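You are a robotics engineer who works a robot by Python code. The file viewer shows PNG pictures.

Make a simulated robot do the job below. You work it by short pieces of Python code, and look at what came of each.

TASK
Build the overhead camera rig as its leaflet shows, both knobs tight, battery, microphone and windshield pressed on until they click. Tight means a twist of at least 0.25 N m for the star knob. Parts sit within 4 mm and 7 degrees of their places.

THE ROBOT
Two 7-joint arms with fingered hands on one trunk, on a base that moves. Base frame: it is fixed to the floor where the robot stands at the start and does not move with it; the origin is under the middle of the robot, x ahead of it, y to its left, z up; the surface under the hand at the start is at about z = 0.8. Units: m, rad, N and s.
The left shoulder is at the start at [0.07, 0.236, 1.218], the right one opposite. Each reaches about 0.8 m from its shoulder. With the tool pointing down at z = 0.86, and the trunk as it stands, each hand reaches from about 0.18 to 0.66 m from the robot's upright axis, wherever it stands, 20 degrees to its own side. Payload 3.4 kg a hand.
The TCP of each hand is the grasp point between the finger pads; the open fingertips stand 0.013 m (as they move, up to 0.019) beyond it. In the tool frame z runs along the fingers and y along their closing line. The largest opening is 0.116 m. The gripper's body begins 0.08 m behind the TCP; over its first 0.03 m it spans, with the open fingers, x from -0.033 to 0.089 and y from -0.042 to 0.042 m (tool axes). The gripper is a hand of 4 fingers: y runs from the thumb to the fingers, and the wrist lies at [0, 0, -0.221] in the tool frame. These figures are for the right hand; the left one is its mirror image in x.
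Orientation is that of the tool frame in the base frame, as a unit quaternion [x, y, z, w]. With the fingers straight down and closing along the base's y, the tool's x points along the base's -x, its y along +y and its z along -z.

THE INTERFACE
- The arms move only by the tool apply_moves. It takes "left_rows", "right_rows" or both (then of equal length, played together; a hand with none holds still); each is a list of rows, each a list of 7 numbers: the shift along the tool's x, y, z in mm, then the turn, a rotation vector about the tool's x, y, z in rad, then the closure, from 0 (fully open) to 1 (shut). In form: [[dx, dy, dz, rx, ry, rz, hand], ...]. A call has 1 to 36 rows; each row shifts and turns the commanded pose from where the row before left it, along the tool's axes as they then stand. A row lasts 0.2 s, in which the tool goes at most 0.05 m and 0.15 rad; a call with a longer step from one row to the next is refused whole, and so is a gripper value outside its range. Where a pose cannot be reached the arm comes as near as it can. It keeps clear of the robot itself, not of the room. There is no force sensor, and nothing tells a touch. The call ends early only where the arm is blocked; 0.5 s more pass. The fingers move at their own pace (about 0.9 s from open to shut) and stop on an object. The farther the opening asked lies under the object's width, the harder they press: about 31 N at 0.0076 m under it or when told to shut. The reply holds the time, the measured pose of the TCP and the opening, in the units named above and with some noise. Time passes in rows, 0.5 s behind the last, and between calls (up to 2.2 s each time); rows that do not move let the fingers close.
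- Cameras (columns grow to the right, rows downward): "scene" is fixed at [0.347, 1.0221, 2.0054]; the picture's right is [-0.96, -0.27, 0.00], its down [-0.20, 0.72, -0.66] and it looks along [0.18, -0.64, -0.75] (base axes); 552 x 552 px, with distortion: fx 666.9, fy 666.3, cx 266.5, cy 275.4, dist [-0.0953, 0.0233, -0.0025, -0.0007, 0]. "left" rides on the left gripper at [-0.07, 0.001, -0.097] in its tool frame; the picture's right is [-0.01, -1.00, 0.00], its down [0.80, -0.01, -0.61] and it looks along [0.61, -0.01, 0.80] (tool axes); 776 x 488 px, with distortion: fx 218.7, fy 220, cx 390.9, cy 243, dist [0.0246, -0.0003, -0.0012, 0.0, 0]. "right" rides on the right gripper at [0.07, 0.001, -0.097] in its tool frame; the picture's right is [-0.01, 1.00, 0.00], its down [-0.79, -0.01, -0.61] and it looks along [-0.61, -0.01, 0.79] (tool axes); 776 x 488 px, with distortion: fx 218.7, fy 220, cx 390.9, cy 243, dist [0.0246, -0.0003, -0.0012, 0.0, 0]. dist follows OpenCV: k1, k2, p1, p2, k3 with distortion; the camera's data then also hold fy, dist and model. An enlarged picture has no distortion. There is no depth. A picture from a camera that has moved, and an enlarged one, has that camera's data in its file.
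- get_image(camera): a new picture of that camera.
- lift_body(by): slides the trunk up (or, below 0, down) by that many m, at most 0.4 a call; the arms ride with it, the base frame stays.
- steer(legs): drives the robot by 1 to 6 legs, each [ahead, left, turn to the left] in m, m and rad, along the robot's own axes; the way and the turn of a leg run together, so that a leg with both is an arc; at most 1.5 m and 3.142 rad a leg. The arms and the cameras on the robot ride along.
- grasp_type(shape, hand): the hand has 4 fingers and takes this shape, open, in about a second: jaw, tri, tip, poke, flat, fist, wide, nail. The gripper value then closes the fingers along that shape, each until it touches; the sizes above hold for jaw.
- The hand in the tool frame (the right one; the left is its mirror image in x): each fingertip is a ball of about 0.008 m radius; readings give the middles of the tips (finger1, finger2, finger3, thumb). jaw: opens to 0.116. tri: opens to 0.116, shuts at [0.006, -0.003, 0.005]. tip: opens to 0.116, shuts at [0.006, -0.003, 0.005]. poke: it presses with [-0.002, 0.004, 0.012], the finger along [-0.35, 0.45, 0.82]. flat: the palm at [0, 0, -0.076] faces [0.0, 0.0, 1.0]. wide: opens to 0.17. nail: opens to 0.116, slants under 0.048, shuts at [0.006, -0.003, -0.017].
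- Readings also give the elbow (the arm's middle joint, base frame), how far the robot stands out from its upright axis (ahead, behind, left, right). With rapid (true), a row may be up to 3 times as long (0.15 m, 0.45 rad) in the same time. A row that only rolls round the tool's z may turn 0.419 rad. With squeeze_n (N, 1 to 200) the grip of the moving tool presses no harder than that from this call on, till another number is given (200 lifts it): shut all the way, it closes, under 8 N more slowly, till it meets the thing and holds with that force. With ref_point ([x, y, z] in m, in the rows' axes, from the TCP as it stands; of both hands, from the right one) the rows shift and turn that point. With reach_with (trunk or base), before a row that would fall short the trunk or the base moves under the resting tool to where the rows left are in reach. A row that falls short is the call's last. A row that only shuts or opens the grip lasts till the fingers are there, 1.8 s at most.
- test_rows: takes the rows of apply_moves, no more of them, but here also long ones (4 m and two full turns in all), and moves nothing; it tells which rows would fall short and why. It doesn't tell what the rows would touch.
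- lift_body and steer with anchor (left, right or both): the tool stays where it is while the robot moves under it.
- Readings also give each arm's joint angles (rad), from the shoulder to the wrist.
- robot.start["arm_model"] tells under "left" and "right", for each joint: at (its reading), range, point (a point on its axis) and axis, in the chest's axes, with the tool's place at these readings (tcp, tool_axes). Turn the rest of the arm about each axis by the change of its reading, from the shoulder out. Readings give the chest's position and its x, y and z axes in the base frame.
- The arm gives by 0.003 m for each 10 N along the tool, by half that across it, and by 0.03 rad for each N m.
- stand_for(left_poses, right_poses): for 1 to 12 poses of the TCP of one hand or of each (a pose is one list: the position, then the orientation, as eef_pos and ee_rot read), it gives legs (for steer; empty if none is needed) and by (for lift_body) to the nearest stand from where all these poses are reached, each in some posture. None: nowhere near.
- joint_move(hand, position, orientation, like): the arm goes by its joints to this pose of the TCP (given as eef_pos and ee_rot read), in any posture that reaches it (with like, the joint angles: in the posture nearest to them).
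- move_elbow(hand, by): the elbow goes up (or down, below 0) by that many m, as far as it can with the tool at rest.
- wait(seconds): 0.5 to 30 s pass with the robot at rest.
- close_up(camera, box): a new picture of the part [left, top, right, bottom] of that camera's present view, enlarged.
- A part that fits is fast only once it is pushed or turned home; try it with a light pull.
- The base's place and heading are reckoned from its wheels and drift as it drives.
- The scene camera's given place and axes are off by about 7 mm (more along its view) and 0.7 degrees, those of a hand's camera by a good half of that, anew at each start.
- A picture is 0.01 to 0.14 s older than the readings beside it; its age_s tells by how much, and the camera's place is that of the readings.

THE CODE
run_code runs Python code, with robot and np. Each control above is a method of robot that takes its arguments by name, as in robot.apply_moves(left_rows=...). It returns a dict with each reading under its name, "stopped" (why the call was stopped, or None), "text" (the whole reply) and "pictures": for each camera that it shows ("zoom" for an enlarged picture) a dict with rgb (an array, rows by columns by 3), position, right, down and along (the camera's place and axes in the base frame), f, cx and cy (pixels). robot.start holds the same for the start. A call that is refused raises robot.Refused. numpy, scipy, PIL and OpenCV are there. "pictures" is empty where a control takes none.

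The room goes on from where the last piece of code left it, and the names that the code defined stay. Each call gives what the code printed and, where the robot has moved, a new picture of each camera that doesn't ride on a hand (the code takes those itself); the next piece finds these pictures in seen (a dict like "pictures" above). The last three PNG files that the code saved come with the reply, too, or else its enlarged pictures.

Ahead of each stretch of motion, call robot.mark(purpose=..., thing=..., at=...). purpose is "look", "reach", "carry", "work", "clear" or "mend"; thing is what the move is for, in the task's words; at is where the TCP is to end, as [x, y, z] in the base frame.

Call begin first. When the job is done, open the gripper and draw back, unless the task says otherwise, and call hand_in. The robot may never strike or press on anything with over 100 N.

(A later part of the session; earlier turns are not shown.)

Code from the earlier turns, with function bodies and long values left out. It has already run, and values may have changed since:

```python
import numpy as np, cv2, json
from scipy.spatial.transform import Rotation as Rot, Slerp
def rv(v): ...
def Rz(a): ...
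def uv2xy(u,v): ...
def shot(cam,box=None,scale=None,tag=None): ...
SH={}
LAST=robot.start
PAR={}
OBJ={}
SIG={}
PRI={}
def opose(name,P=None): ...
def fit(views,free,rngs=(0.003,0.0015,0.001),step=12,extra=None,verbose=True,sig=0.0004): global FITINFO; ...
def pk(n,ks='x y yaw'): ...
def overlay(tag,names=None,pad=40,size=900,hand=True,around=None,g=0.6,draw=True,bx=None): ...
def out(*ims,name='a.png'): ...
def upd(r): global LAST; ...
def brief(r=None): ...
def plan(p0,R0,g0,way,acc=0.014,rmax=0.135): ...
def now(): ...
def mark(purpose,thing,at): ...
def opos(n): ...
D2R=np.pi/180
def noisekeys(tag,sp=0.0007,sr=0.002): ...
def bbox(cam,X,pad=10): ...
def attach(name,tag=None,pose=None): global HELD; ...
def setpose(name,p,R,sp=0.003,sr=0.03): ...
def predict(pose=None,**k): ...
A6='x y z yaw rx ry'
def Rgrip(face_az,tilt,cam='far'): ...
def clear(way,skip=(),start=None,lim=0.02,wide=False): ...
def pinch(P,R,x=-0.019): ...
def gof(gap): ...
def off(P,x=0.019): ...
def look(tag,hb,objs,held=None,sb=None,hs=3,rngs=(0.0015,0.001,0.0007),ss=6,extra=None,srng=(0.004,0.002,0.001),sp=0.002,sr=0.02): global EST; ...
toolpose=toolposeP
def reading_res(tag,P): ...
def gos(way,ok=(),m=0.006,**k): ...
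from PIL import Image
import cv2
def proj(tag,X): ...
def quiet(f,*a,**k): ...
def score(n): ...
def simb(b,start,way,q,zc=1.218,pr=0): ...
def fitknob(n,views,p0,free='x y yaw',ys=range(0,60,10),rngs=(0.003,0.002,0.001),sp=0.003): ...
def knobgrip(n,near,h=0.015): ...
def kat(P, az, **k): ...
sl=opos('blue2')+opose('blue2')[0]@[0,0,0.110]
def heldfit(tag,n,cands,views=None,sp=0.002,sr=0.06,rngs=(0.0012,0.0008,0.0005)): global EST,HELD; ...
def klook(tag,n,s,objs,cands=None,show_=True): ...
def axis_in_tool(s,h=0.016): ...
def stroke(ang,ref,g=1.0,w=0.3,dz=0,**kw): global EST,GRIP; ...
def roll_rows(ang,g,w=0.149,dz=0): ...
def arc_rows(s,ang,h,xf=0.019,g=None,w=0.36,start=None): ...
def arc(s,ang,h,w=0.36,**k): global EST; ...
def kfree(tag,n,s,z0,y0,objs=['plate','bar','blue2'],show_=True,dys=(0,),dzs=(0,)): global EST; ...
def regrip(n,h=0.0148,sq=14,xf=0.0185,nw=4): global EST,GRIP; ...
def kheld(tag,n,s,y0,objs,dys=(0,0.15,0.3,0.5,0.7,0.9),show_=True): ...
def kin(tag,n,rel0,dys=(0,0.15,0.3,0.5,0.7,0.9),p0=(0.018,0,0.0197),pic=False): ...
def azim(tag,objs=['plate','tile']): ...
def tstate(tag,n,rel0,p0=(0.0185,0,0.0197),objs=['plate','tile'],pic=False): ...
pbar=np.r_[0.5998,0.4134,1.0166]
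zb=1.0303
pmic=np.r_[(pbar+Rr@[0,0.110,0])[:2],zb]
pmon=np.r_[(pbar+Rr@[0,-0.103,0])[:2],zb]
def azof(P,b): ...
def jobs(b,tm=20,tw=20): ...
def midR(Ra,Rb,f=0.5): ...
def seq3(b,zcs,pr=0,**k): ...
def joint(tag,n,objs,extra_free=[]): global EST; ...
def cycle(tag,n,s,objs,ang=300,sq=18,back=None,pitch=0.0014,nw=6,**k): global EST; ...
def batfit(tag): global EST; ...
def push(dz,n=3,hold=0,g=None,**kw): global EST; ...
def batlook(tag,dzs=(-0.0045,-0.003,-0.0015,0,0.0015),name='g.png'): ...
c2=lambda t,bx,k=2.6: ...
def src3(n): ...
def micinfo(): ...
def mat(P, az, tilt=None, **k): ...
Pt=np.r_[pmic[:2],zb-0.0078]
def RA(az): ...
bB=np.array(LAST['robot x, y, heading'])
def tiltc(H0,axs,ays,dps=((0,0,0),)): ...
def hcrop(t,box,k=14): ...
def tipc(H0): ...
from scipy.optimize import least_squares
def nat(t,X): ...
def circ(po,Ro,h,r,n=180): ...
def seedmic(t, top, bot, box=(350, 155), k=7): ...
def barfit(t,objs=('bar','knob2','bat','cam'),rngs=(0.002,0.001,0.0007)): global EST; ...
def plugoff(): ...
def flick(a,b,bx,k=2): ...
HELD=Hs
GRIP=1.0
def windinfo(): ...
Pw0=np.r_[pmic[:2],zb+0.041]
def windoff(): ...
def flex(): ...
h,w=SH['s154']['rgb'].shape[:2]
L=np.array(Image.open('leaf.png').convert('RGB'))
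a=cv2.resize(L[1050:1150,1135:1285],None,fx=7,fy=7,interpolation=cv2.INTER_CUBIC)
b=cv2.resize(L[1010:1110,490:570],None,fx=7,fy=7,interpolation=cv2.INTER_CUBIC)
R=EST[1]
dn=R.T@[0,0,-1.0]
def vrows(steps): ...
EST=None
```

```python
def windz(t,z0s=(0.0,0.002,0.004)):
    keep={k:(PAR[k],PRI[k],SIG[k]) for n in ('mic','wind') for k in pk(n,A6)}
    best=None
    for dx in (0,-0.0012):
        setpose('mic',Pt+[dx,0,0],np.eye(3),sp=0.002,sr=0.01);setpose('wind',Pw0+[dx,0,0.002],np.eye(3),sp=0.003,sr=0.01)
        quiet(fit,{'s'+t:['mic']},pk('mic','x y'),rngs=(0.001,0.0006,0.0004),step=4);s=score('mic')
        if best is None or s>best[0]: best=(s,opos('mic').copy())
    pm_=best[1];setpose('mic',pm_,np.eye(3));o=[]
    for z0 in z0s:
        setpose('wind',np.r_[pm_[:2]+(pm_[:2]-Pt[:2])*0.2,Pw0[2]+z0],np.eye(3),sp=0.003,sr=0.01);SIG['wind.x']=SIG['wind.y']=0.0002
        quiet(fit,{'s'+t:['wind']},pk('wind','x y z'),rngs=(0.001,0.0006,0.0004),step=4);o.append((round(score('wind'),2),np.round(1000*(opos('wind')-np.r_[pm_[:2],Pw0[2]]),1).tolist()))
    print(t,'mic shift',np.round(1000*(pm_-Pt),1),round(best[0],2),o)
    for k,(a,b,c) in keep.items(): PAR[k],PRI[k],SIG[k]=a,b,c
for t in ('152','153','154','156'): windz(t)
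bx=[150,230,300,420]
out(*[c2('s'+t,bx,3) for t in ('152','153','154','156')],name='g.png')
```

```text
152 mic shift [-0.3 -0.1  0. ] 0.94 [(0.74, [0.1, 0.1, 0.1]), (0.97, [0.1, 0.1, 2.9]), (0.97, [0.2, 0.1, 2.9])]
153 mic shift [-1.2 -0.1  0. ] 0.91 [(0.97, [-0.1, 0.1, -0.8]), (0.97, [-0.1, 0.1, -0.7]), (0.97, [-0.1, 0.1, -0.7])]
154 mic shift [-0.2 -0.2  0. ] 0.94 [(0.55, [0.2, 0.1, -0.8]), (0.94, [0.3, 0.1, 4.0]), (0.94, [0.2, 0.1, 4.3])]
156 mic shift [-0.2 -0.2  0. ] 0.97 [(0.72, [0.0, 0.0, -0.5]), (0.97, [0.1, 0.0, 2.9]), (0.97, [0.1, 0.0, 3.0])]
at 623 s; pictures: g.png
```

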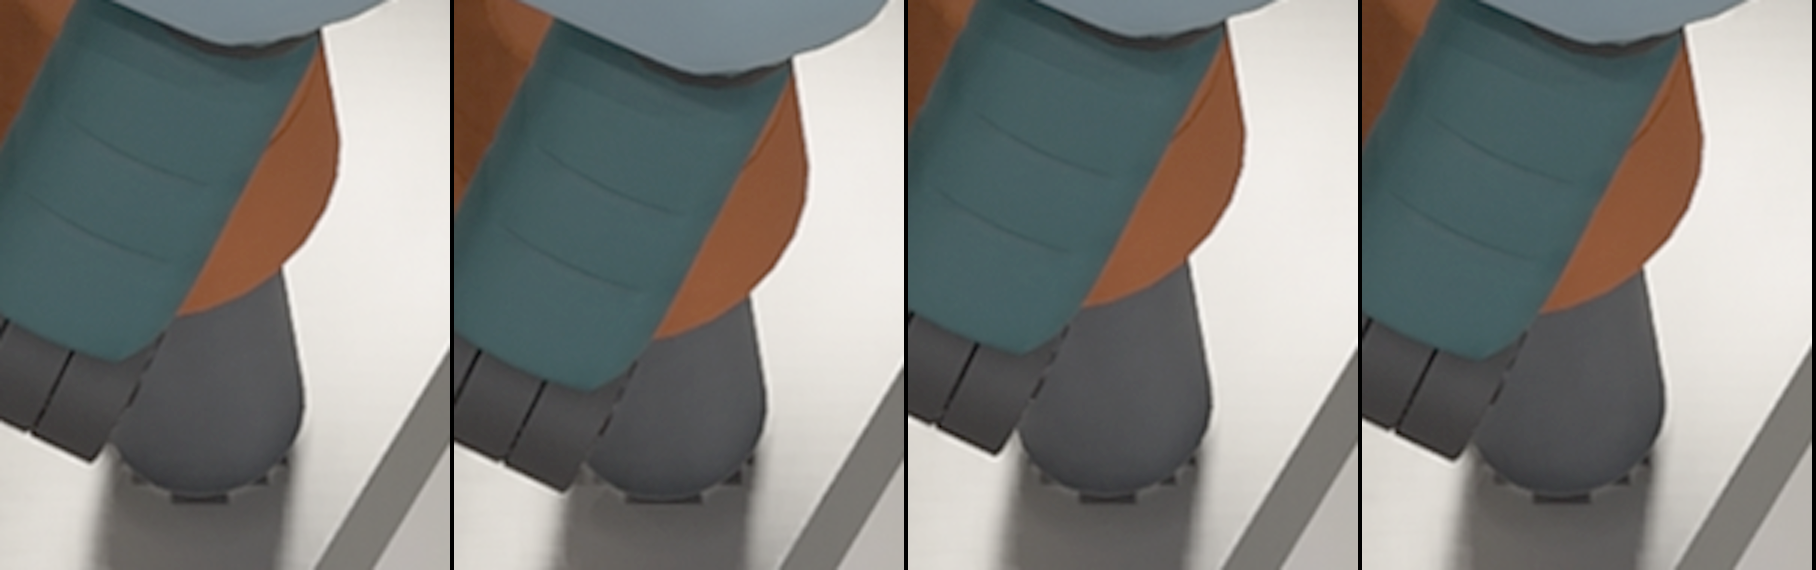

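```python
mark('work','windshield',now()[0]-[0,0,0.0035])
SB=bbox('scene',np.array([pmic+[0,0,0.11],pmic+[0,0,-0.02],sl,pbar]),14)
push(0.0103,4);flex();shot('scene',SB,6,'s157');windz('157',(-0.001,0,0.002))
push(-0.008,4);flex();shot('scene',SB,6,'s158');shot('right',[130,0,650,460],3,'r158');windz('158',(-0.001,0,0.002))
out(*[c2('s'+t,bx,3) for t in ('153','156','157','158')],name='g.png')
```

```text
asked 10.3 went down 3.1 t None [[0.0187, 0.0047, 0.0034], [-0.0181, 0.0205, 0.0037], [-0.0188, -0.0193, 0.0048], [0.017, -0.003, 0.003]]
[0.6317, 0.5245, 1.0957] flex deg [ 0.23 -0.01  0.04] cz 1.2003
157 mic shift [-1.  -0.1  0. ] 0.97 [(0.94, [-0.0, 0.1, -0.9]), (0.94, [-0.0, 0.1, -0.9]), (0.9, [-0.0, 0.1, -0.8])]
asked -8.0 went down 0.2 t None [[0.0187, 0.0047, 0.0034], [-0.0181, 0.0205, 0.0037], [-0.0188, -0.0193, 0.0048], [0.017, -0.003, 0.003]]
[0.6333, 0.5258, 1.0955] flex deg [ 0.02  0.13 -0.11] cz 1.2
158 mic shift [-0.3 -0.3  0. ] 0.97 [(0.97, [0.2, 0.1, -0.9]), (0.97, [0.2, 0.1, -0.9]), (0.97, [0.2, 0.1, -0.8])]
at 629 s; pictures: scene, g.png
```

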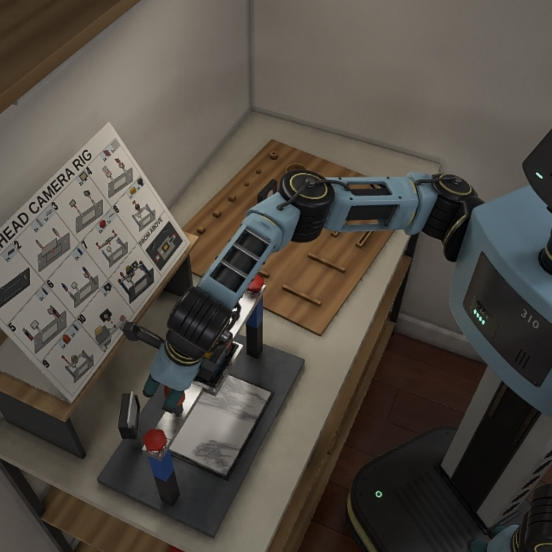

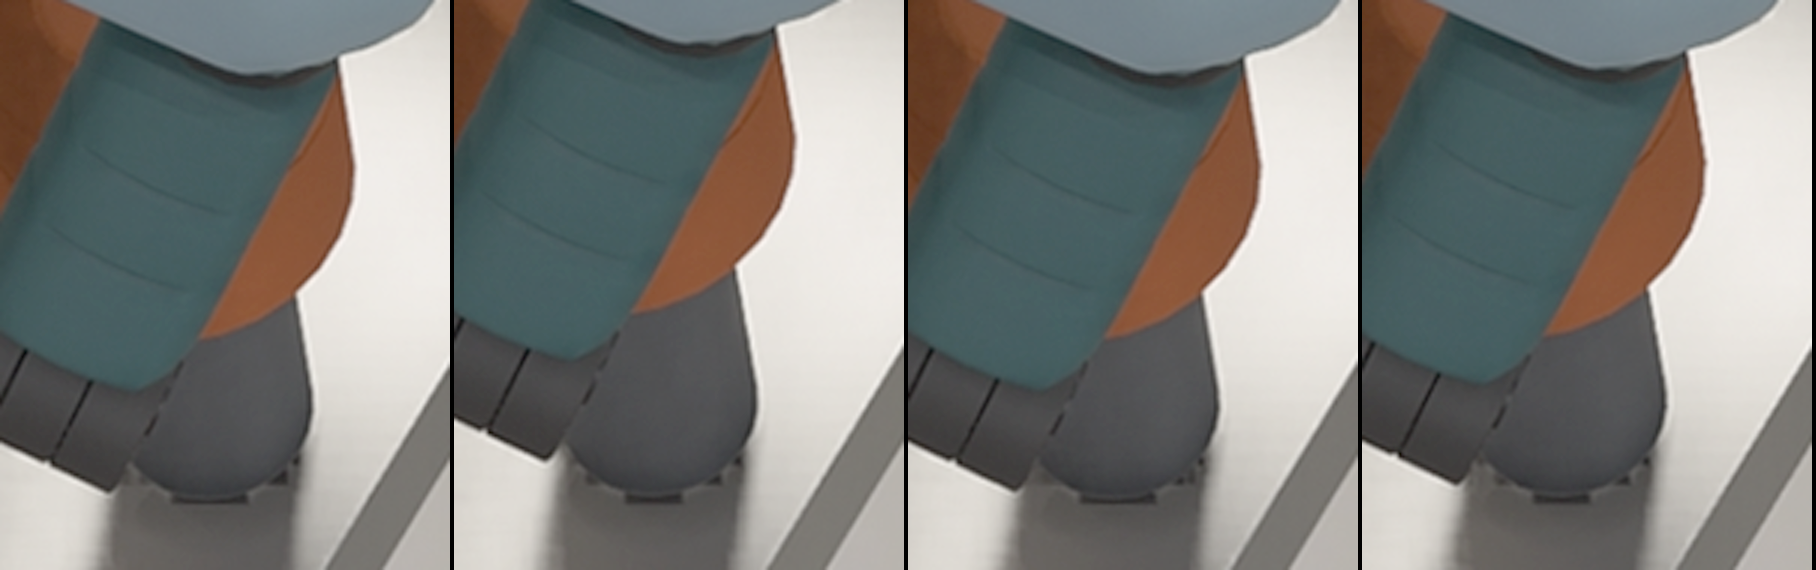

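```python
def edge_y(t,xs=(383,387,391,395),y0=275,y1=300):
    # lower silhouette edge of the windshield in the hand camera (native px)
    V=SH[t];s=V['f']/218.7;im=V['rgb'].astype(float);red=im[...,0]/(im.sum(2)+1);o=[]
    for x in xs:
        X=int(round(V['cx']+(x-390.9)*s));Y0=int(V['cy']+(y0-243)*s);Y1=int(V['cy']+(y1-243)*s);c=im[Y0:Y1,X-2:X+3].mean(1);g=np.linalg.norm(np.diff(c,axis=0),axis=1);j=g.argmax();k=slice(max(j-2,0),j+3)
        o.append((Y0+(np.arange(len(g))[k]*g[k]).sum()/g[k].sum()+0.5-V['cy'])/s+243)
    return np.round(np.mean(o),2)
for t in ('151','152','153','154','155','156','158'): print(t,edge_y('r'+t))
out(flick('r154','r158',[500,600,1100,1050],1.4),flick('r153','r158',[500,600,1100,1050],1.4),name='g.png')
```

```text
151 290.55
152 293.59
153 293.95
154 293.32
155 293.33
156 293.92
158 294.99
at 629 s; pictures: g.png
```

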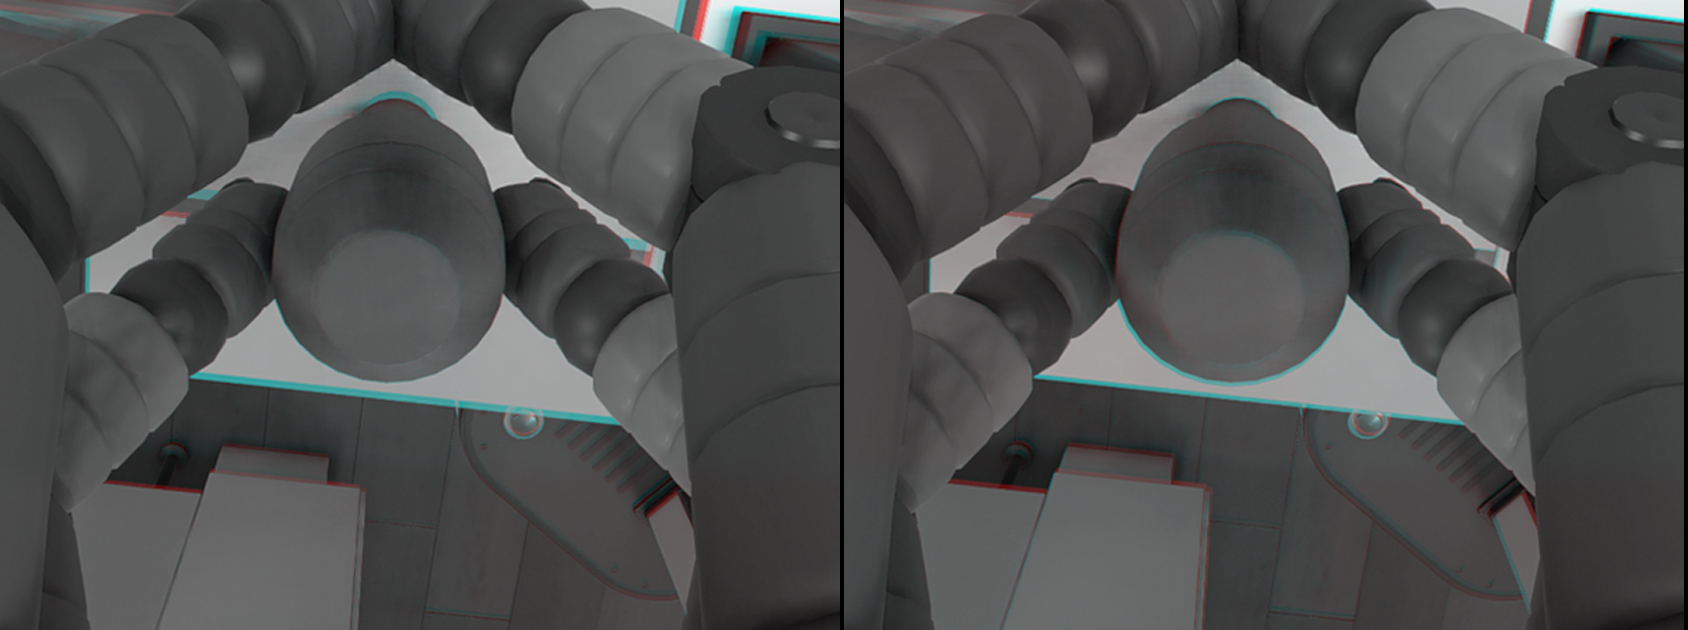

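```python
setpose('wind',Pw0-[0,0,0.0008],np.eye(3),sp=0.001,sr=0.01)
Hs=HELD;GR=GRIP;HELD=None;GRIP=gof(0.046)
p,R=now();q0=np.array(LAST['right_joint angles']);pm_=opos('mon').copy();ym=np.degrees(np.arctan2(opose('mon')[0][1,0],opose('mon')[0][0,0]));print(ym)
hm=0.041
for dzc in (0.06,0.08,0.10):
    Rm=Rgrip((ym-90)*D2R,0);Rm1=Rgrip((-10.3-90)*D2R,0);pgm=pinch(pm_+[0,0,hm],Rm,0)
    st=(p+[0,0,dzc],R)
    w5=[dict(p=np.r_[uv2xy(0.55,0.42)[:2],1.155],R=Rgrip(-25*D2R,15*D2R),r=0.1),dict(p=np.r_[uv2xy(0.61,0.15)[:2],1.08],R=Rgrip(-65*D2R,8*D2R),r=0.12),dict(p=pgm+[0,0.01,0.11],R=Rm,r=0.04),dict(p=pgm+[0,0,0.055],R=Rm),dict(p=pgm,R=Rm)]
    q2,st2,worst,mg,dq=simb(bB,st,w5,q0,zc=1.2+dzc,pr=5 if dzc==0.08 else 0);print(dzc,'mon',np.round(q2,2),round(worst,4),np.round(mg,2),round(dq,2))
    Pmn=np.r_[pmon[:2],zb]
    w6=[dict(p=st2[0]+[0,0,0.08],R=st2[1],r=0.03),dict(p=np.r_[uv2xy(0.61,0.17)[:2],1.11],R=Rm1,r=0.1),dict(p=pinch(Pmn+[0,0,hm+0.05],Rm1,0),R=Rm1,r=0.02),dict(p=pinch(Pmn+[0,0,hm],Rm1,0),R=Rm1)]
    q2,st2,worst,mg,dq=simb(bB,st2,w6,q2,zc=1.2+dzc,pr=5 if dzc==0.08 else 0);print(dzc,'mon on',np.round(q2,2),round(worst,4),np.round(mg,2),round(dq,2))
b=clear(w5,start=(p+[0,0,0.08],R),lim=0.05)
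GRIP=gof(0.03);b=clear([w6[-1]],start=(w6[-2]['p'],Rm1),lim=0.05)
HELD=Hs;GRIP=GR;print(LAST['trunk travel left (down, up)'])
```

```text
-16.780264160137715
0.06 mon [ 2.59  2.   -2.54  0.71 -1.83  1.3  -0.02] 0.0002 [0.38 0.51 0.03 0.54 1.04 0.17 2.6 ] 0.35
0.06 mon on [ 2.07  1.11 -2.06  1.8  -1.37  1.49  1.56] 0.0001 [0.45 0.47 0.11 0.61 0.98 0.1  1.44] 0.19
5 [0.621 0.371 1.16 ] [ 1.83  0.87 -1.64  1.6  -1.68  1.76  0.21] 0.0
10 [0.621 0.183 1.119] [ 1.82  1.48 -1.66  1.96 -1.68  1.79  0.41] 0.0
15 [0.633 0.    1.06 ] [ 1.78  1.95 -1.72  1.87 -1.74  1.67  0.35] 0.0
20 [ 0.655 -0.174  0.982] [ 1.82  2.01 -1.91  1.27 -1.66  1.43  0.21] 0.0001
25 [ 0.66  -0.224  0.854] [ 2.81  2.06 -2.54  0.61 -2.03  1.32 -0.09] 0.0001
0.08 mon [ 2.81  2.06 -2.54  0.61 -2.03  1.32 -0.09] 0.0001 [0.16 0.5  0.03 0.53 0.84 0.22 2.59] 0.39
5 [ 0.653 -0.154  0.977] [ 2.36  2.14 -2.06  1.32 -2.01  1.67  0.28] 0.0001
10 [0.635 0.014 1.079] [ 2.44  2.01 -2.09  1.8  -1.84  1.94  0.79] 0.0
15 [0.603 0.202 1.119] [ 2.49  1.46 -2.36  1.91 -1.44  1.66  1.35] 0.0
20 [0.581 0.312 1.076] [ 2.25  1.04 -2.36  1.81 -1.29  1.33  1.54] 0.0
0.08 mon on [ 2.25  1.04 -2.36  1.81 -1.29  1.33  1.54] 0.0001 [0.24 0.42 0.09 0.6  0.85 0.07 1.46] 0.21
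0.1 mon [ 0.82  1.33 -2.49  0.45  0.09  0.96 -0.38] 0.0002 [1.01 0.53 0.03 0.42 1.11 0.26 2.58] 0.86
0.1 mon on [ 1.39  1.15 -1.36  1.81 -1.63  1.63  1.58] 0.0002 [1.48 0.57 0.03 0.52 1.23 0.27 1.42] 0.53
clearance: 25 rows; {'bat': (37.3, 6, [-19.0, -31.0, 5.0]), 'mon': (15.1, 24, [19.0, -31.0, 5.0]), 'tray': (32.6, 25, [19.0, 31.0, 5.0])}
clearance: 4 rows; {'cam': (34.0, 4, [-19.0, 23.0, 5.0]), 'bar': (28.0, 4, [-19.0, -23.0, 5.0]), 'knob1': (40.4, 4, [19.0, 23.0, 5.0])}
[-0.708, 0.232]
at 629 s; pictures: none, as the robot has not moved
```

```python
Hs=HELD;GR=GRIP;HELD=None;GRIP=gof(0.046)
for tl in (8,12):
  for dzc in (0.05,0.065):
    Rm=Rgrip((ym-90)*D2R,tl*D2R);Rm1=Rgrip((-10.3-90)*D2R,tl*D2R);pgm=pinch(pm_+[0,0,hm],Rm,0)
    st=(p+[0,0,dzc],R)
    w5=[dict(p=np.r_[uv2xy(0.56,0.42)[:2],1.15],R=Rgrip(-20*D2R,20*D2R),r=0.1),dict(p=np.r_[uv2xy(0.62,0.15)[:2],1.06],R=Rgrip(-62*D2R,15*D2R),r=0.12),dict(p=pgm+[0,0.01,0.11],R=Rm,r=0.04),dict(p=pgm+[0,0,0.055],R=Rm),dict(p=pgm,R=Rm)]
    q2,st2,worst,mg,dq=simb(bB,st,w5,q0,zc=1.2+dzc);print(tl,dzc,'mon',np.round(q2,2),round(worst,4),np.round(mg,2),round(dq,2))
    w6=[dict(p=st2[0]+[0,0,0.08],R=st2[1],r=0.03),dict(p=np.r_[uv2xy(0.615,0.20)[:2],1.10],R=Rm1,r=0.1),dict(p=pinch(Pmn+[0,0,hm+0.045],Rm1,0),R=Rm1,r=0.02),dict(p=pinch(Pmn+[0,0,hm],Rm1,0),R=Rm1)]
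    q2,st2,worst,mg,dq=simb(bB,st2,w6,q2,zc=1.2+dzc);print(tl,dzc,'mon on',np.round(q2,2),round(worst,4),np.round(mg,2),round(dq,2))
HELD=Hs;GRIP=GR
```

```text
8 0.05 mon [ 1.79  1.7  -2.54  0.86 -1.22  1.03  0.15] 0.0002 [0.93 0.55 0.03 0.51 0.99 0.17 2.63] 0.3
8 0.05 mon on [ 1.68  1.04 -1.57  1.69 -1.5   1.79  1.59] 0.0002 [1.19 0.6  0.17 0.71 1.14 0.1  1.41] 0.2
8 0.065 mon [ 1.53  1.59 -2.54  0.8  -0.91  0.92  0.07] 0.0002 [1.01 0.55 0.03 0.51 0.99 0.2  2.62] 0.39
8 0.065 mon on [ 1.6   1.04 -1.52  1.7  -1.54  1.79  1.59] 0.0002 [1.3  0.61 0.13 0.7  1.18 0.12 1.41] 0.24
12 0.05 mon [ 1.8   1.69 -2.54  0.9  -1.32  1.04  0.24] 0.0002 [1.   0.56 0.03 0.51 0.97 0.17 2.63] 0.21
12 0.05 mon on [ 1.73  0.98 -1.65  1.64 -1.48  1.83  1.59] 0.0002 [1.15 0.62 0.15 0.73 1.06 0.05 1.41] 0.2
12 0.065 mon [ 1.56  1.59 -2.54  0.84 -1.06  0.93  0.18] 0.0002 [1.07 0.57 0.03 0.51 0.98 0.2  2.62] 0.3
12 0.065 mon on [ 1.66  0.99 -1.61  1.64 -1.51  1.82  1.59] 0.0002 [1.22 0.64 0.12 0.72 1.1  0.09 1.41] 0.22
at 629 s; pictures: none, as the robot has not moved
```

```python
mark('clear','windshield',now()[0]+[0,0,0.055])
R=now()[1];dn=R.T@[0,0,-1.0]
r=upd(robot.apply_moves(right_rows=[[float(x) for x in np.r_[dn*1.0,0,0,0,gof(0.046)]],[0,0,0,0,0,0,float(gof(0.046))]]));GRIP=gof(0.046);HELD=None;EST=None
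print(r['right_gripper_width'],r['right_fingertips'],r['right_eef_pos'])
shot('scene',SB,6,'s159');windz('159',(-0.001,0,0.002))
if r['right_gripper_width']>0.042:
    r=upd(robot.lift_body(by=0.055));EST=None;brief()
shot('scene',SB,6,'s160');windz('160',(-0.001,0,0.002))
out(*[c2('s'+t,[120,130,330,420],2.5) for t in ('158','159','160')],name='g.png')
```

```text
0.0461 [[0.0192, 0.0311, 0.0042], [-0.019, 0.0317, 0.0057], [-0.019, -0.0319, 0.0037], [0.0184, -0.0312, 0.0051]] [0.6334, 0.5264, 1.0973]
159 mic shift [-0.3 -0.1  0. ] 1.0 [(0.97, [0.2, 0.1, -0.4]), (0.97, [0.2, 0.1, -0.4]), (0.97, [0.1, 0.1, -0.3])]
t 631.5 pos [0.634, 0.526, 1.1494] q [0.985, -0.022, 0.174, 0.004] w 0.0461 j [1.827, 0.339, -1.679, 1.004, -1.703, 1.637, -0.134] el [0.4825, 0.2342, 1.3193] base [0.0353, 0.2249, 0.754] cz 1.2551
160 mic shift [-0.5  0.6  0. ] 0.95 [(0.97, [-0.1, 0.1, 1.1]), (0.97, [-0.1, 0.1, 1.1]), (0.97, [-0.1, 0.1, 1.1])]
at 632 s; pictures: scene, g.png
```

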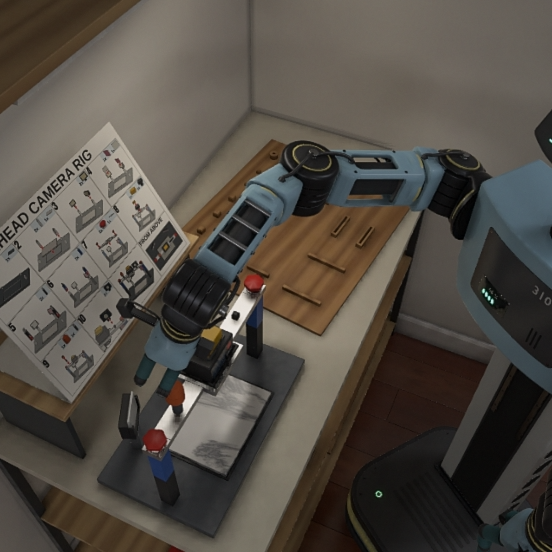

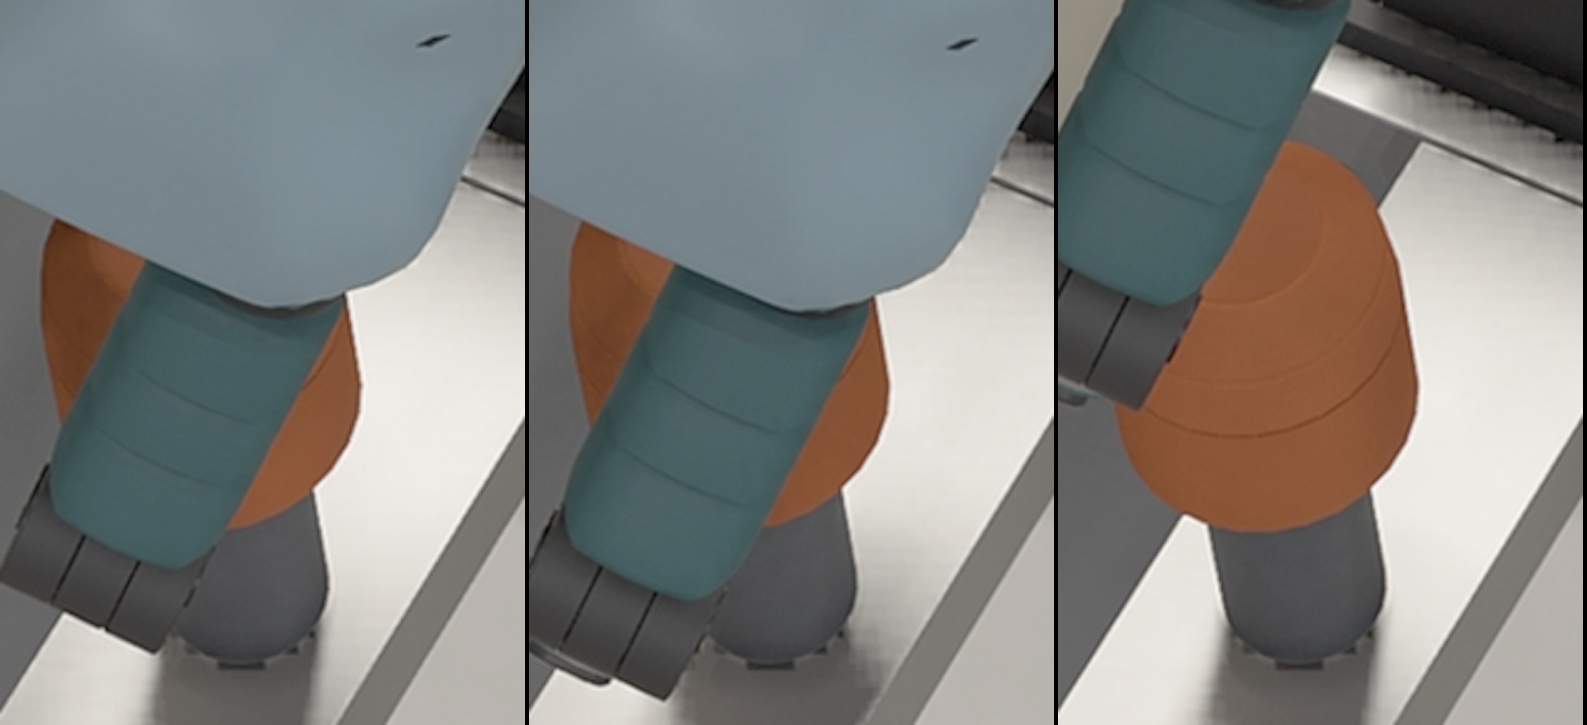

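```python
p,R=now();tl=10
Rm=Rgrip((ym-90)*D2R,tl*D2R);Rm1=Rgrip((-10.3-90)*D2R,tl*D2R);pgm=pinch(pm_+[0,0,hm],Rm,0)
w5=[dict(p=np.r_[uv2xy(0.56,0.42)[:2],1.15],R=Rgrip(-20*D2R,20*D2R),r=0.1),dict(p=np.r_[uv2xy(0.62,0.15)[:2],1.06],R=Rgrip(-62*D2R,15*D2R),r=0.12,g=gof(0.036)),dict(p=pgm+[0,0.01,0.11],R=Rm,r=0.04),dict(p=pgm+[0,0,0.055],R=Rm)]
b=clear(w5+[dict(p=pgm)],lim=0.05)
rows,Ps=plan(p,R,GRIP,w5+[dict(p=pgm)]);print(len(rows));print(robot.test_rows(right_rows=rows[:36])['text'][:300])
mark('reach','monitor',pgm)
gos(w5,m=0.012)
look('161',[180,40,600,460],['mon'],srng=(0.004,0.002,0.001))
Pk=pm_+[0,0,hm];off(Pk,0)
out(overlay('r161',['mon'],pad=200,size=850),name='g.png')
```

```text
clearance: 24 rows; {'wind': (27.9, 2, [-19.0, -31.0, 5.0]), 'mic': (43.5, 2, [-19.0, -31.0, 5.0]), 'bat': (27.3, 6, [-19.0, -31.0, 5.0]), 'mon': (10.1, 23, [-19.0, -26.0, 5.0]), 'tray': (29.3, 24, [-19.0, 26.0, 5.0])}
24
every row is in reach
right fingertips at the last pose, as now bent (base frame): [[0.624, -0.227, 0.854], [0.634, -0.191, 0.847], [0.694, -0.209, 0.848], [0.683, -0.244, 0.853]]
clearance: 23 rows; {}
drift fix [-3.4  0.1  1.1]
23 rows; err mm [-0.5  1.   0.4] deg [-0.08  0.08 -0.38]
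t 637.4 pos [0.6619, -0.2163, 0.9095] q [-0.593, 0.8, -0.052, -0.071] w 0.0357 j [1.955, 1.943, -2.178, 1.089, -1.754, 1.333, 0.286] el [0.3809, -0.1367, 1.2117] base [0.0353, 0.2249, 0.754] cz 1.2574
{'r:mon': (127, 1.0)}
noise [ 1.1 -0.1 -0.6  0.4  0.9  0.4] tool [ 0.6615 -0.2208  0.91  ]
pinch offset (tool axes, mm) [-7.7  0.2 55.4]
at 637 s; pictures: scene, g.png
```

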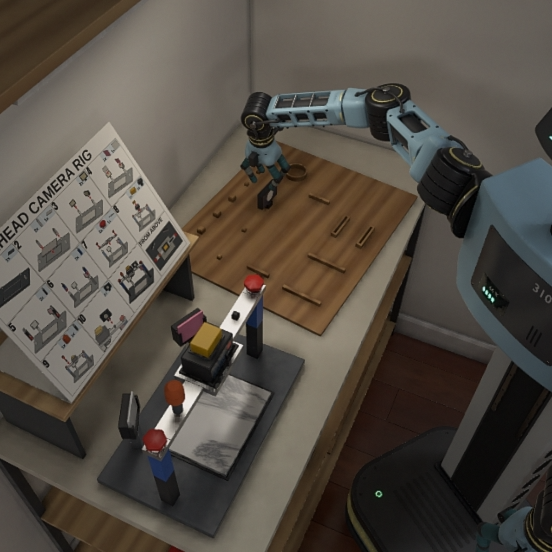

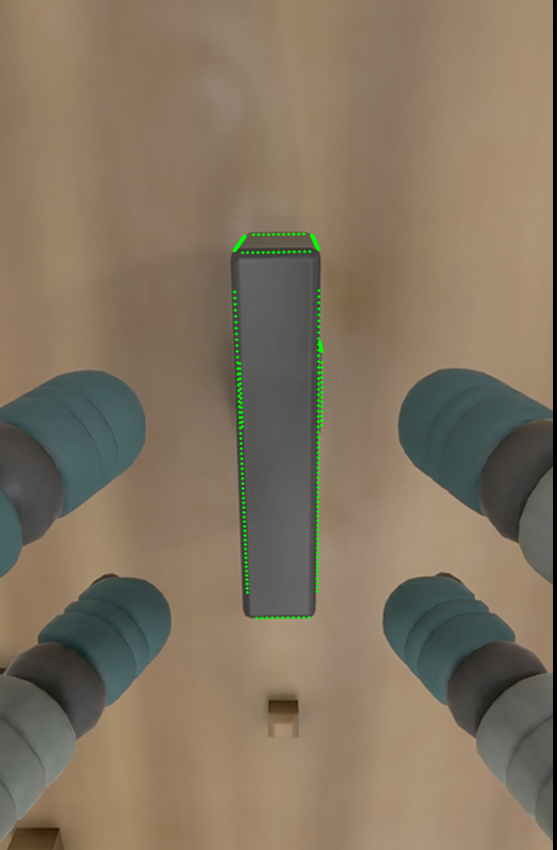

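```python
gos([dict(p=pgm+[0,0,0.02],R=Rm,v=0.02,r=0),dict(p=pgm,R=Rm,v=0.011,g=gof(0.028))],ok=['mon'],m=0.004)
look('162',[180,40,600,460],['mon'],srng=(0.003,0.0015,0.0007));off(Pk,0)
p,R=EST;d=R.T@(Pk-p)-[0,0,0.005]
if abs(d[1])<0.003 and abs(d[2])<0.004:
    rows=[[0.0,float(1000*(d[1]-0.0002)),0.0,0,0,0,float(gof(0.023))]]+[[0,0,0,0,0,0,1.0]]*4
    r=upd(robot.apply_moves(right_rows=rows,squeeze_n=200));GRIP=1.0;EST=None;print('w',r['right_gripper_width'],r['right_fingertips'])
    look('163',[180,40,600,460],['mon'],srng=(0.002,0.001,0.0007));attach('mon','r163')
    heldfit('163','mon',[((dx,dy,0),(0,0,0)) for dx in (0,) for dy in (-0.0007,0,0.0007)],sr=0.02,rngs=(0.001,0.0006,0.0004))
    out(overlay('r162',['mon'],pad=200,size=850),overlay('r163',['mon'],pad=200,size=850),name='g.png')
```

```text
clearance: 5 rows; {'mon': (6.1, 5, [19.0, -22.0, 5.0])}
5 rows; err mm [-0.8 -2.1 -0.9] deg [-0.04  0.28  0.02]
t 638.8 pos [0.6617, -0.2194, 0.8532] q [-0.596, 0.798, -0.051, -0.072] w 0.0266 j [2.093, 1.854, -2.546, 0.946, -1.592, 1.147, 0.246] el [0.4042, -0.1239, 1.2045] base [0.0353, 0.2249, 0.754] cz 1.2527
{'r:mon': (134, 0.94)}
noise [ 0.1 -0.8  1.4  1.4  1.8 -2.7] tool [ 0.6603 -0.2232  0.8513]
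pinch offset (tool axes, mm) [-0.1 -0.3 -2.9]
w 0.0123 [[0.0191, 0.0131, 0.0046], [-0.0186, 0.0129, 0.0038], [-0.019, -0.0117, 0.0031], [0.0195, -0.012, 0.0033]]
{'r:mon': (126, 0.87)}
noise [ 0.9 -0.7 -0.6  1.6  0.7  0.5] tool [ 0.6606 -0.2242  0.8544]
in hand: p [-8.6  0.3 45.4] rot [-170.     0.1  -89.8]
0.93 [-6.4 -0.1 44.9] [-171.8    0.4  -89.8] axis [8.2 0.4]
0.91 [-7.4 -0.  44.7] [-170.8    1.   -89.6] axis [9.1 1.1]
0.81 [-9.9 -1.5 46.1] [-169.5    1.7  -89.8] axis [10.4  1.7]
at 641 s; pictures: scene, g.png
```

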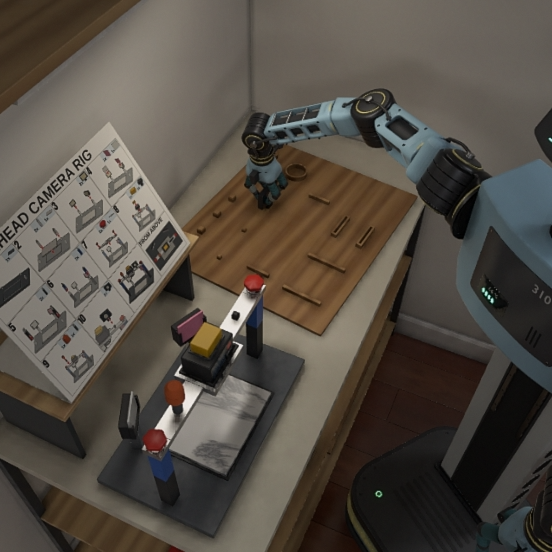

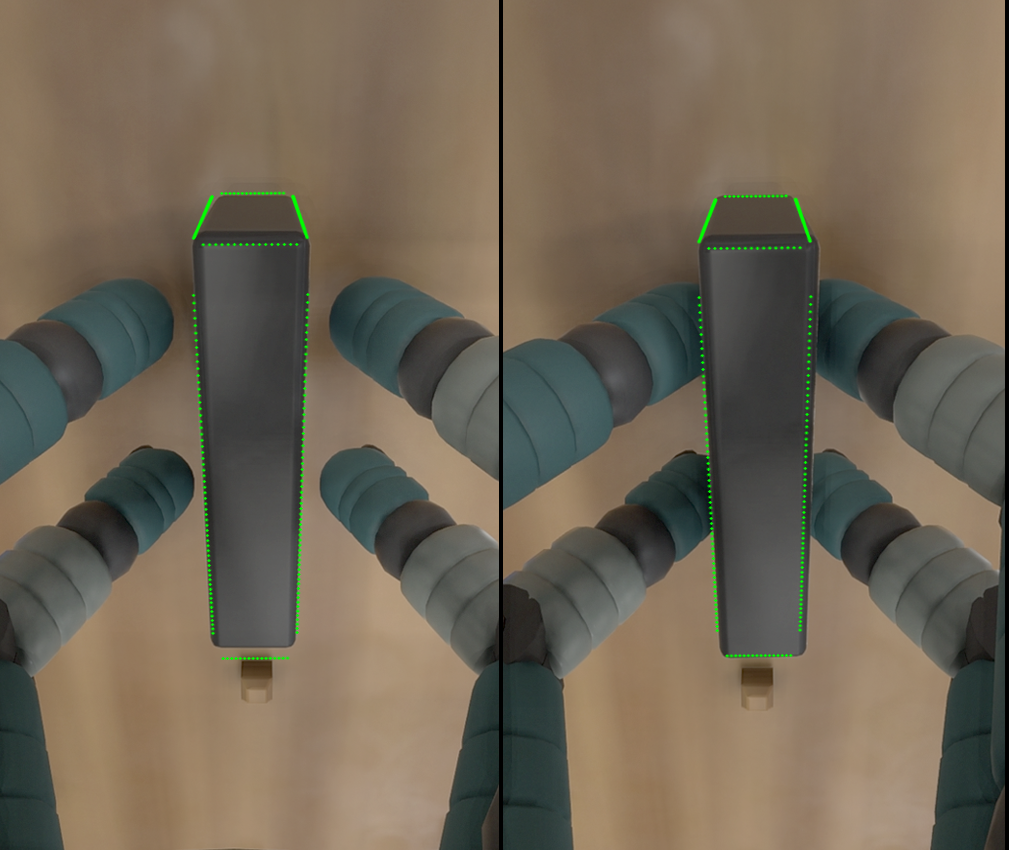

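```python
print([k for k in PAR if k.startswith(OBJ['mon']+':')],[round(PAR[k],4) for k in PAR if k.startswith(OBJ['mon']+':')])
out(hcrop('r163',[355,130,430,215],10),hcrop('r163',[355,325,430,410],10),name='g.png')
```

```text
['Mon:nh', 'Mon:nw', 'Mon:H', 'Mon:t', 'Mon:w'] [0.017, 0.0201, 0.0637, 0.0149, 0.073]
at 641 s; pictures: g.png
```

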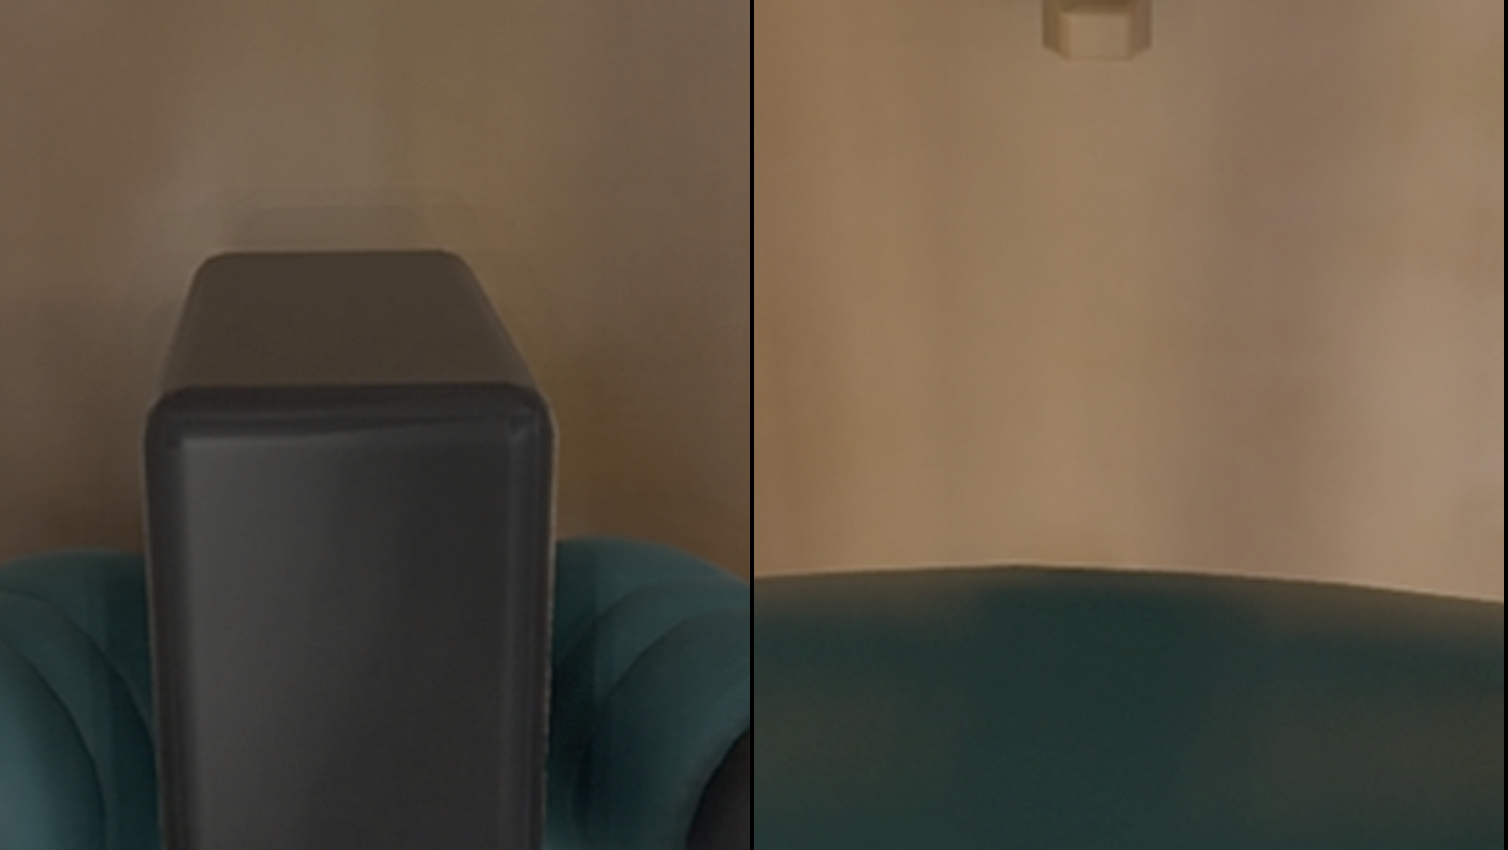

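```python
from scipy.spatial import ConvexHull
from scipy.ndimage import map_coordinates,gaussian_filter
_g=np.array([[np.sin(a)*np.cos(b),np.sin(a)*np.sin(b),np.cos(a)] for a in np.linspace(0,np.pi/2,7) for b in np.linspace(0,np.pi/2,7)])
def rbox(D):
    t,w,z0,z1,rb=D;o=[]
    for sx in (-1,1):
        for sy in (-1,1):
            for sz,zc in ((-1,z0+rb),(1,z1-rb)): o.append(np.array([sx*(t/2-rb),sy*(w/2-rb),zc])+rb*_g*[sx,sy,sz])
    return np.concatenate(o)
def siledges(tag,U,rng,step=8,mask=None):
    hp=U[ConvexHull(U).vertices];im=gaussian_filter(SH[tag]['rgb'].astype(np.float32),(0.8,0.8,0));E=[];N=[]
    seg=np.roll(hp,-1,0)-hp;Ls=np.linalg.norm(seg,axis=1);cs=np.r_[0,np.cumsum(Ls)];c=hp.mean(0)
    for s in np.arange(0,cs[-1],step):
        i=np.searchsorted(cs,s,'right')-1;d=seg[i]/Ls[i];q=hp[i]+d*(s-cs[i]);n=np.array([d[1],-d[0]]);n*=np.sign(n@(q-c))
        ts=np.arange(-rng-1,rng+1.01,0.5);xy=q+ts[:,None]*n
        pr=np.stack([map_coordinates(im[...,k],[xy[:,1],xy[:,0]],order=1,mode='nearest') for k in range(3)],1)
        g=np.linalg.norm(pr[2:]-pr[:-2],axis=1);j=g.argmax()
        if g[j]<4 or j==0 or j==len(g)-1: continue
        dj=0.5*(g[j-1]-g[j+1])/(g[j-1]-2*g[j]+g[j+1]-1e-9);o_=pr[-1]
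        if o_[1]>o_[0]*1.15: continue   # finger outside
        E.append(q+n*(ts[j+1]+0.5*dj));N.append(n)
    return np.array(E),np.array(N)
DM=np.array([0.0155,0.074,0.017,0.064,0.0014])
def monworld(x): return np.array([x[0],x[1],0.8082]),Rz(x[2])
views=['r147','r148','r161','r162']
nk={t:[f'n{t}.{i}' for i in range(6)] for t in views}
x=np.r_[pm_[:2],ym*D2R,DM,np.zeros(6*len(views))]
def unpack(x):
    P=dict(PAR)
    for j,t in enumerate(views):
        for i in range(6): P[nk[t][i]]=x[8+6*j+i]
    return P
for j,t in enumerate(views): x[8+6*j:14+6*j]=[PAR[k] for k in nk[t]]
for rng in (12,6,3):
    P=unpack(x);po,Ro=monworld(x);X=po+rbox(x[3:8])@Ro.T
    EN={t:siledges(t,proj(t,X,P),rng) for t in views}
    def f(x):
        P=unpack(x);po,Ro=monworld(x);X=po+rbox(x[3:8])@Ro.T;r=[]
        for t in views:
            U=proj(t,X,P);E,N=EN[t];e=((U@N.T).max(0)-(E*N).sum(1))/0.7;r.append(np.sign(e)*np.sqrt(2*np.log1p(e**2/2))*0.5);r.append(reading_res(t,P)*0.7)
        return np.r_[np.concatenate(r),(x[7]-0.0014)/0.0003,(x[5]-0.017)/0.001,(x[6]-0.064)/0.001]
    s=least_squares(f,x,x_scale=np.r_[1e-3,1e-3,0.01,[1e-3]*5,[1e-3]*(6*len(views))]);x=s.x
    print(rng,np.round(x[:2],4),round(np.degrees(x[2]),2),np.round(x[3:8]*1000,1),{t:len(EN[t][0]) for t in views},round(s.cost,1))
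DM=x[3:8].copy();xw=x.copy()
def silov(t,X,P=None,size=600):
    U=proj(t,X,P);a=overlay(t,[],around=None,bx=[U[:,0].min()-60,U[:,1].min()-60,U[:,0].max()+60,U[:,1].max()+60],size=size,draw=False);x0,y0,k=SH[t]['ov'];hp=U[ConvexHull(U).vertices]
    cv2.polylines(a,[np.int32((hp-[x0,y0])*k*16)],True,(0,255,0),1,cv2.LINE_AA,4);return a
P=unpack(x);po,Ro=monworld(x);X=po+rbox(DM)@Ro.T
out(*[silov(t,X,P,650) for t in views],name='g.png')
```

```text
12 [ 0.6595 -0.2258] -17.26 [15.2 72.7 16.6 64.6  1.4] {'r147': 83, 'r148': 52, 'r161': 98, 'r162': 124} 51.1
6 [ 0.6596 -0.2258] -17.44 [15.4 73.  16.5 64.5  1.5] {'r147': 80, 'r148': 53, 'r161': 97, 'r162': 139} 21.9
3 [ 0.6596 -0.2257] -17.45 [15.5 73.1 16.4 64.5  1.6] {'r147': 75, 'r148': 49, 'r161': 98, 'r162': 137} 15.7
at 641 s; pictures: g.png
```

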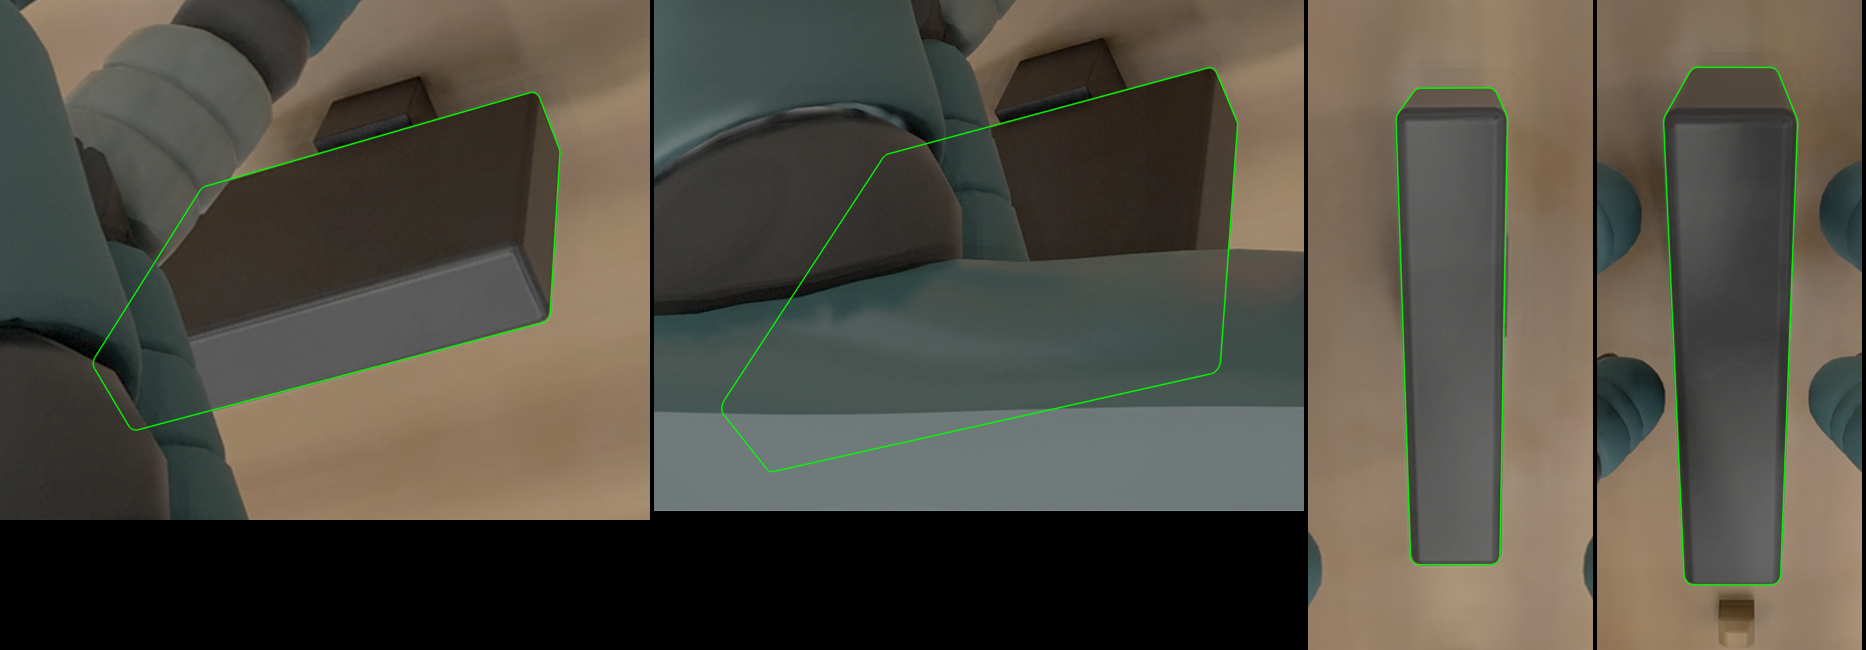

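```python
def monfit(t,rngs=(10,5,3),sr=0.02,useS=False):
    global HELD
    p,R=toolpose('r'+t);H=HELD;B=rbox(DM)
    def pose(x): Rh=rv(x[3:])@H[2];c=np.array([0,0,0.04]);ph=H[1]+H[2]@c-Rh@c+x[:3];return ph,Rh
    x=np.zeros(6);vs=['r'+t]+(['s'+t] if useS else [])
    for rng in rngs:
        ph,Rh=pose(x);X=p+(ph+B@Rh.T)@R.T;EN={v:siledges(v,proj(v,X),rng if v[0]=='r' else min(rng,5)) for v in vs}
        def f(x):
            ph,Rh=pose(x);X=p+(ph+B@Rh.T)@R.T;r=[]
            for v in vs:
                E,N=EN[v];e=((proj(v,X)@N.T).max(0)-(E*N).sum(1))/0.7;r.append(np.sign(e)*np.sqrt(2*np.log1p(e**2/2))*0.5)
            return np.r_[np.concatenate(r),x[:3]/0.003,x[3:]/sr]
        s=least_squares(f,x,x_scale=[1e-3]*3+[0.01]*3);x=s.x
    ph,Rh=pose(x);HELD=('mon',ph,Rh);predict((p,R));sd=np.sqrt(np.diag(np.linalg.inv(s.jac.T@s.jac)))
    print('in hand',np.round(ph*1000,1),np.round(Rot.from_matrix(Rh).as_euler('xyz',degrees=True),1),'axis',np.round(np.degrees(np.arcsin(Rh[:2,2])),1),'cost',round(s.cost,1),'n',[len(EN[v][0]) for v in vs],'sd',np.round(np.r_[sd[:3]*1000,np.degrees(sd[3:])],1))
    return p+(ph+B@Rh.T)@R.T
HELD=('mon',np.array([-0.0075,0.0003,0.0445]),Rot.from_euler('xyz',[-170,0,-90],degrees=True).as_matrix())
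X=monfit('163');a1=silov('r163',X,size=800)
p,R=now();mark('carry','monitor',pinch(Pmn+[0,0,hm],Rm1,0))
gos([dict(p=p+[0,0,0.02],R=R,v=0.010,r=0.002),dict(p=p+[-0.001,0.008,0.075],R=R)],ok=['held-tray','tray'],m=0.006);predict()
shot('right',[180,40,600,460],3,'r164');noisekeys('r164');X=monfit('164');print(LAST['right_fingertips'])
shot('scene',bbox('scene',X,14),6,'s164')
out(a1,silov('r164',X,size=800),silov('s164',X,size=700),name='g.png')
```

```text
in hand [-6.3 -0.5 44.2] [-170.8    1.4  -89.7] axis [9.2 1.5] cost 4.3 n [96] sd [0.1 0.1 0.1 0.2 0.2 0.1]
clearance: 6 rows; {'held-tray': (4.0, 1, '')}
6 rows; err mm [ 0.1 -0.5 -1. ] deg [-0.09  0.04  0.04]
t 642.2 pos [0.6614, -0.2113, 0.9284] q [-0.597, 0.797, -0.052, -0.071] w 0.0128 j [1.857, 1.963, -2.046, 1.164, -1.761, 1.386, 0.305] el [0.3762, -0.1395, 1.2181] base [0.0353, 0.2249, 0.754] cz 1.2527
in hand [-6.4 -0.8 44.2] [-170.6    1.7  -89.6] axis [9.3 1.7] cost 9.2 n [97] sd [0.1 0.1 0.1 0.2 0.4 0.1]
[[0.0191, 0.0131, 0.0046], [-0.0186, 0.0129, 0.0038], [-0.019, -0.0117, 0.0031], [0.0195, -0.012, 0.0033]]
at 642 s; pictures: scene, g.png
```

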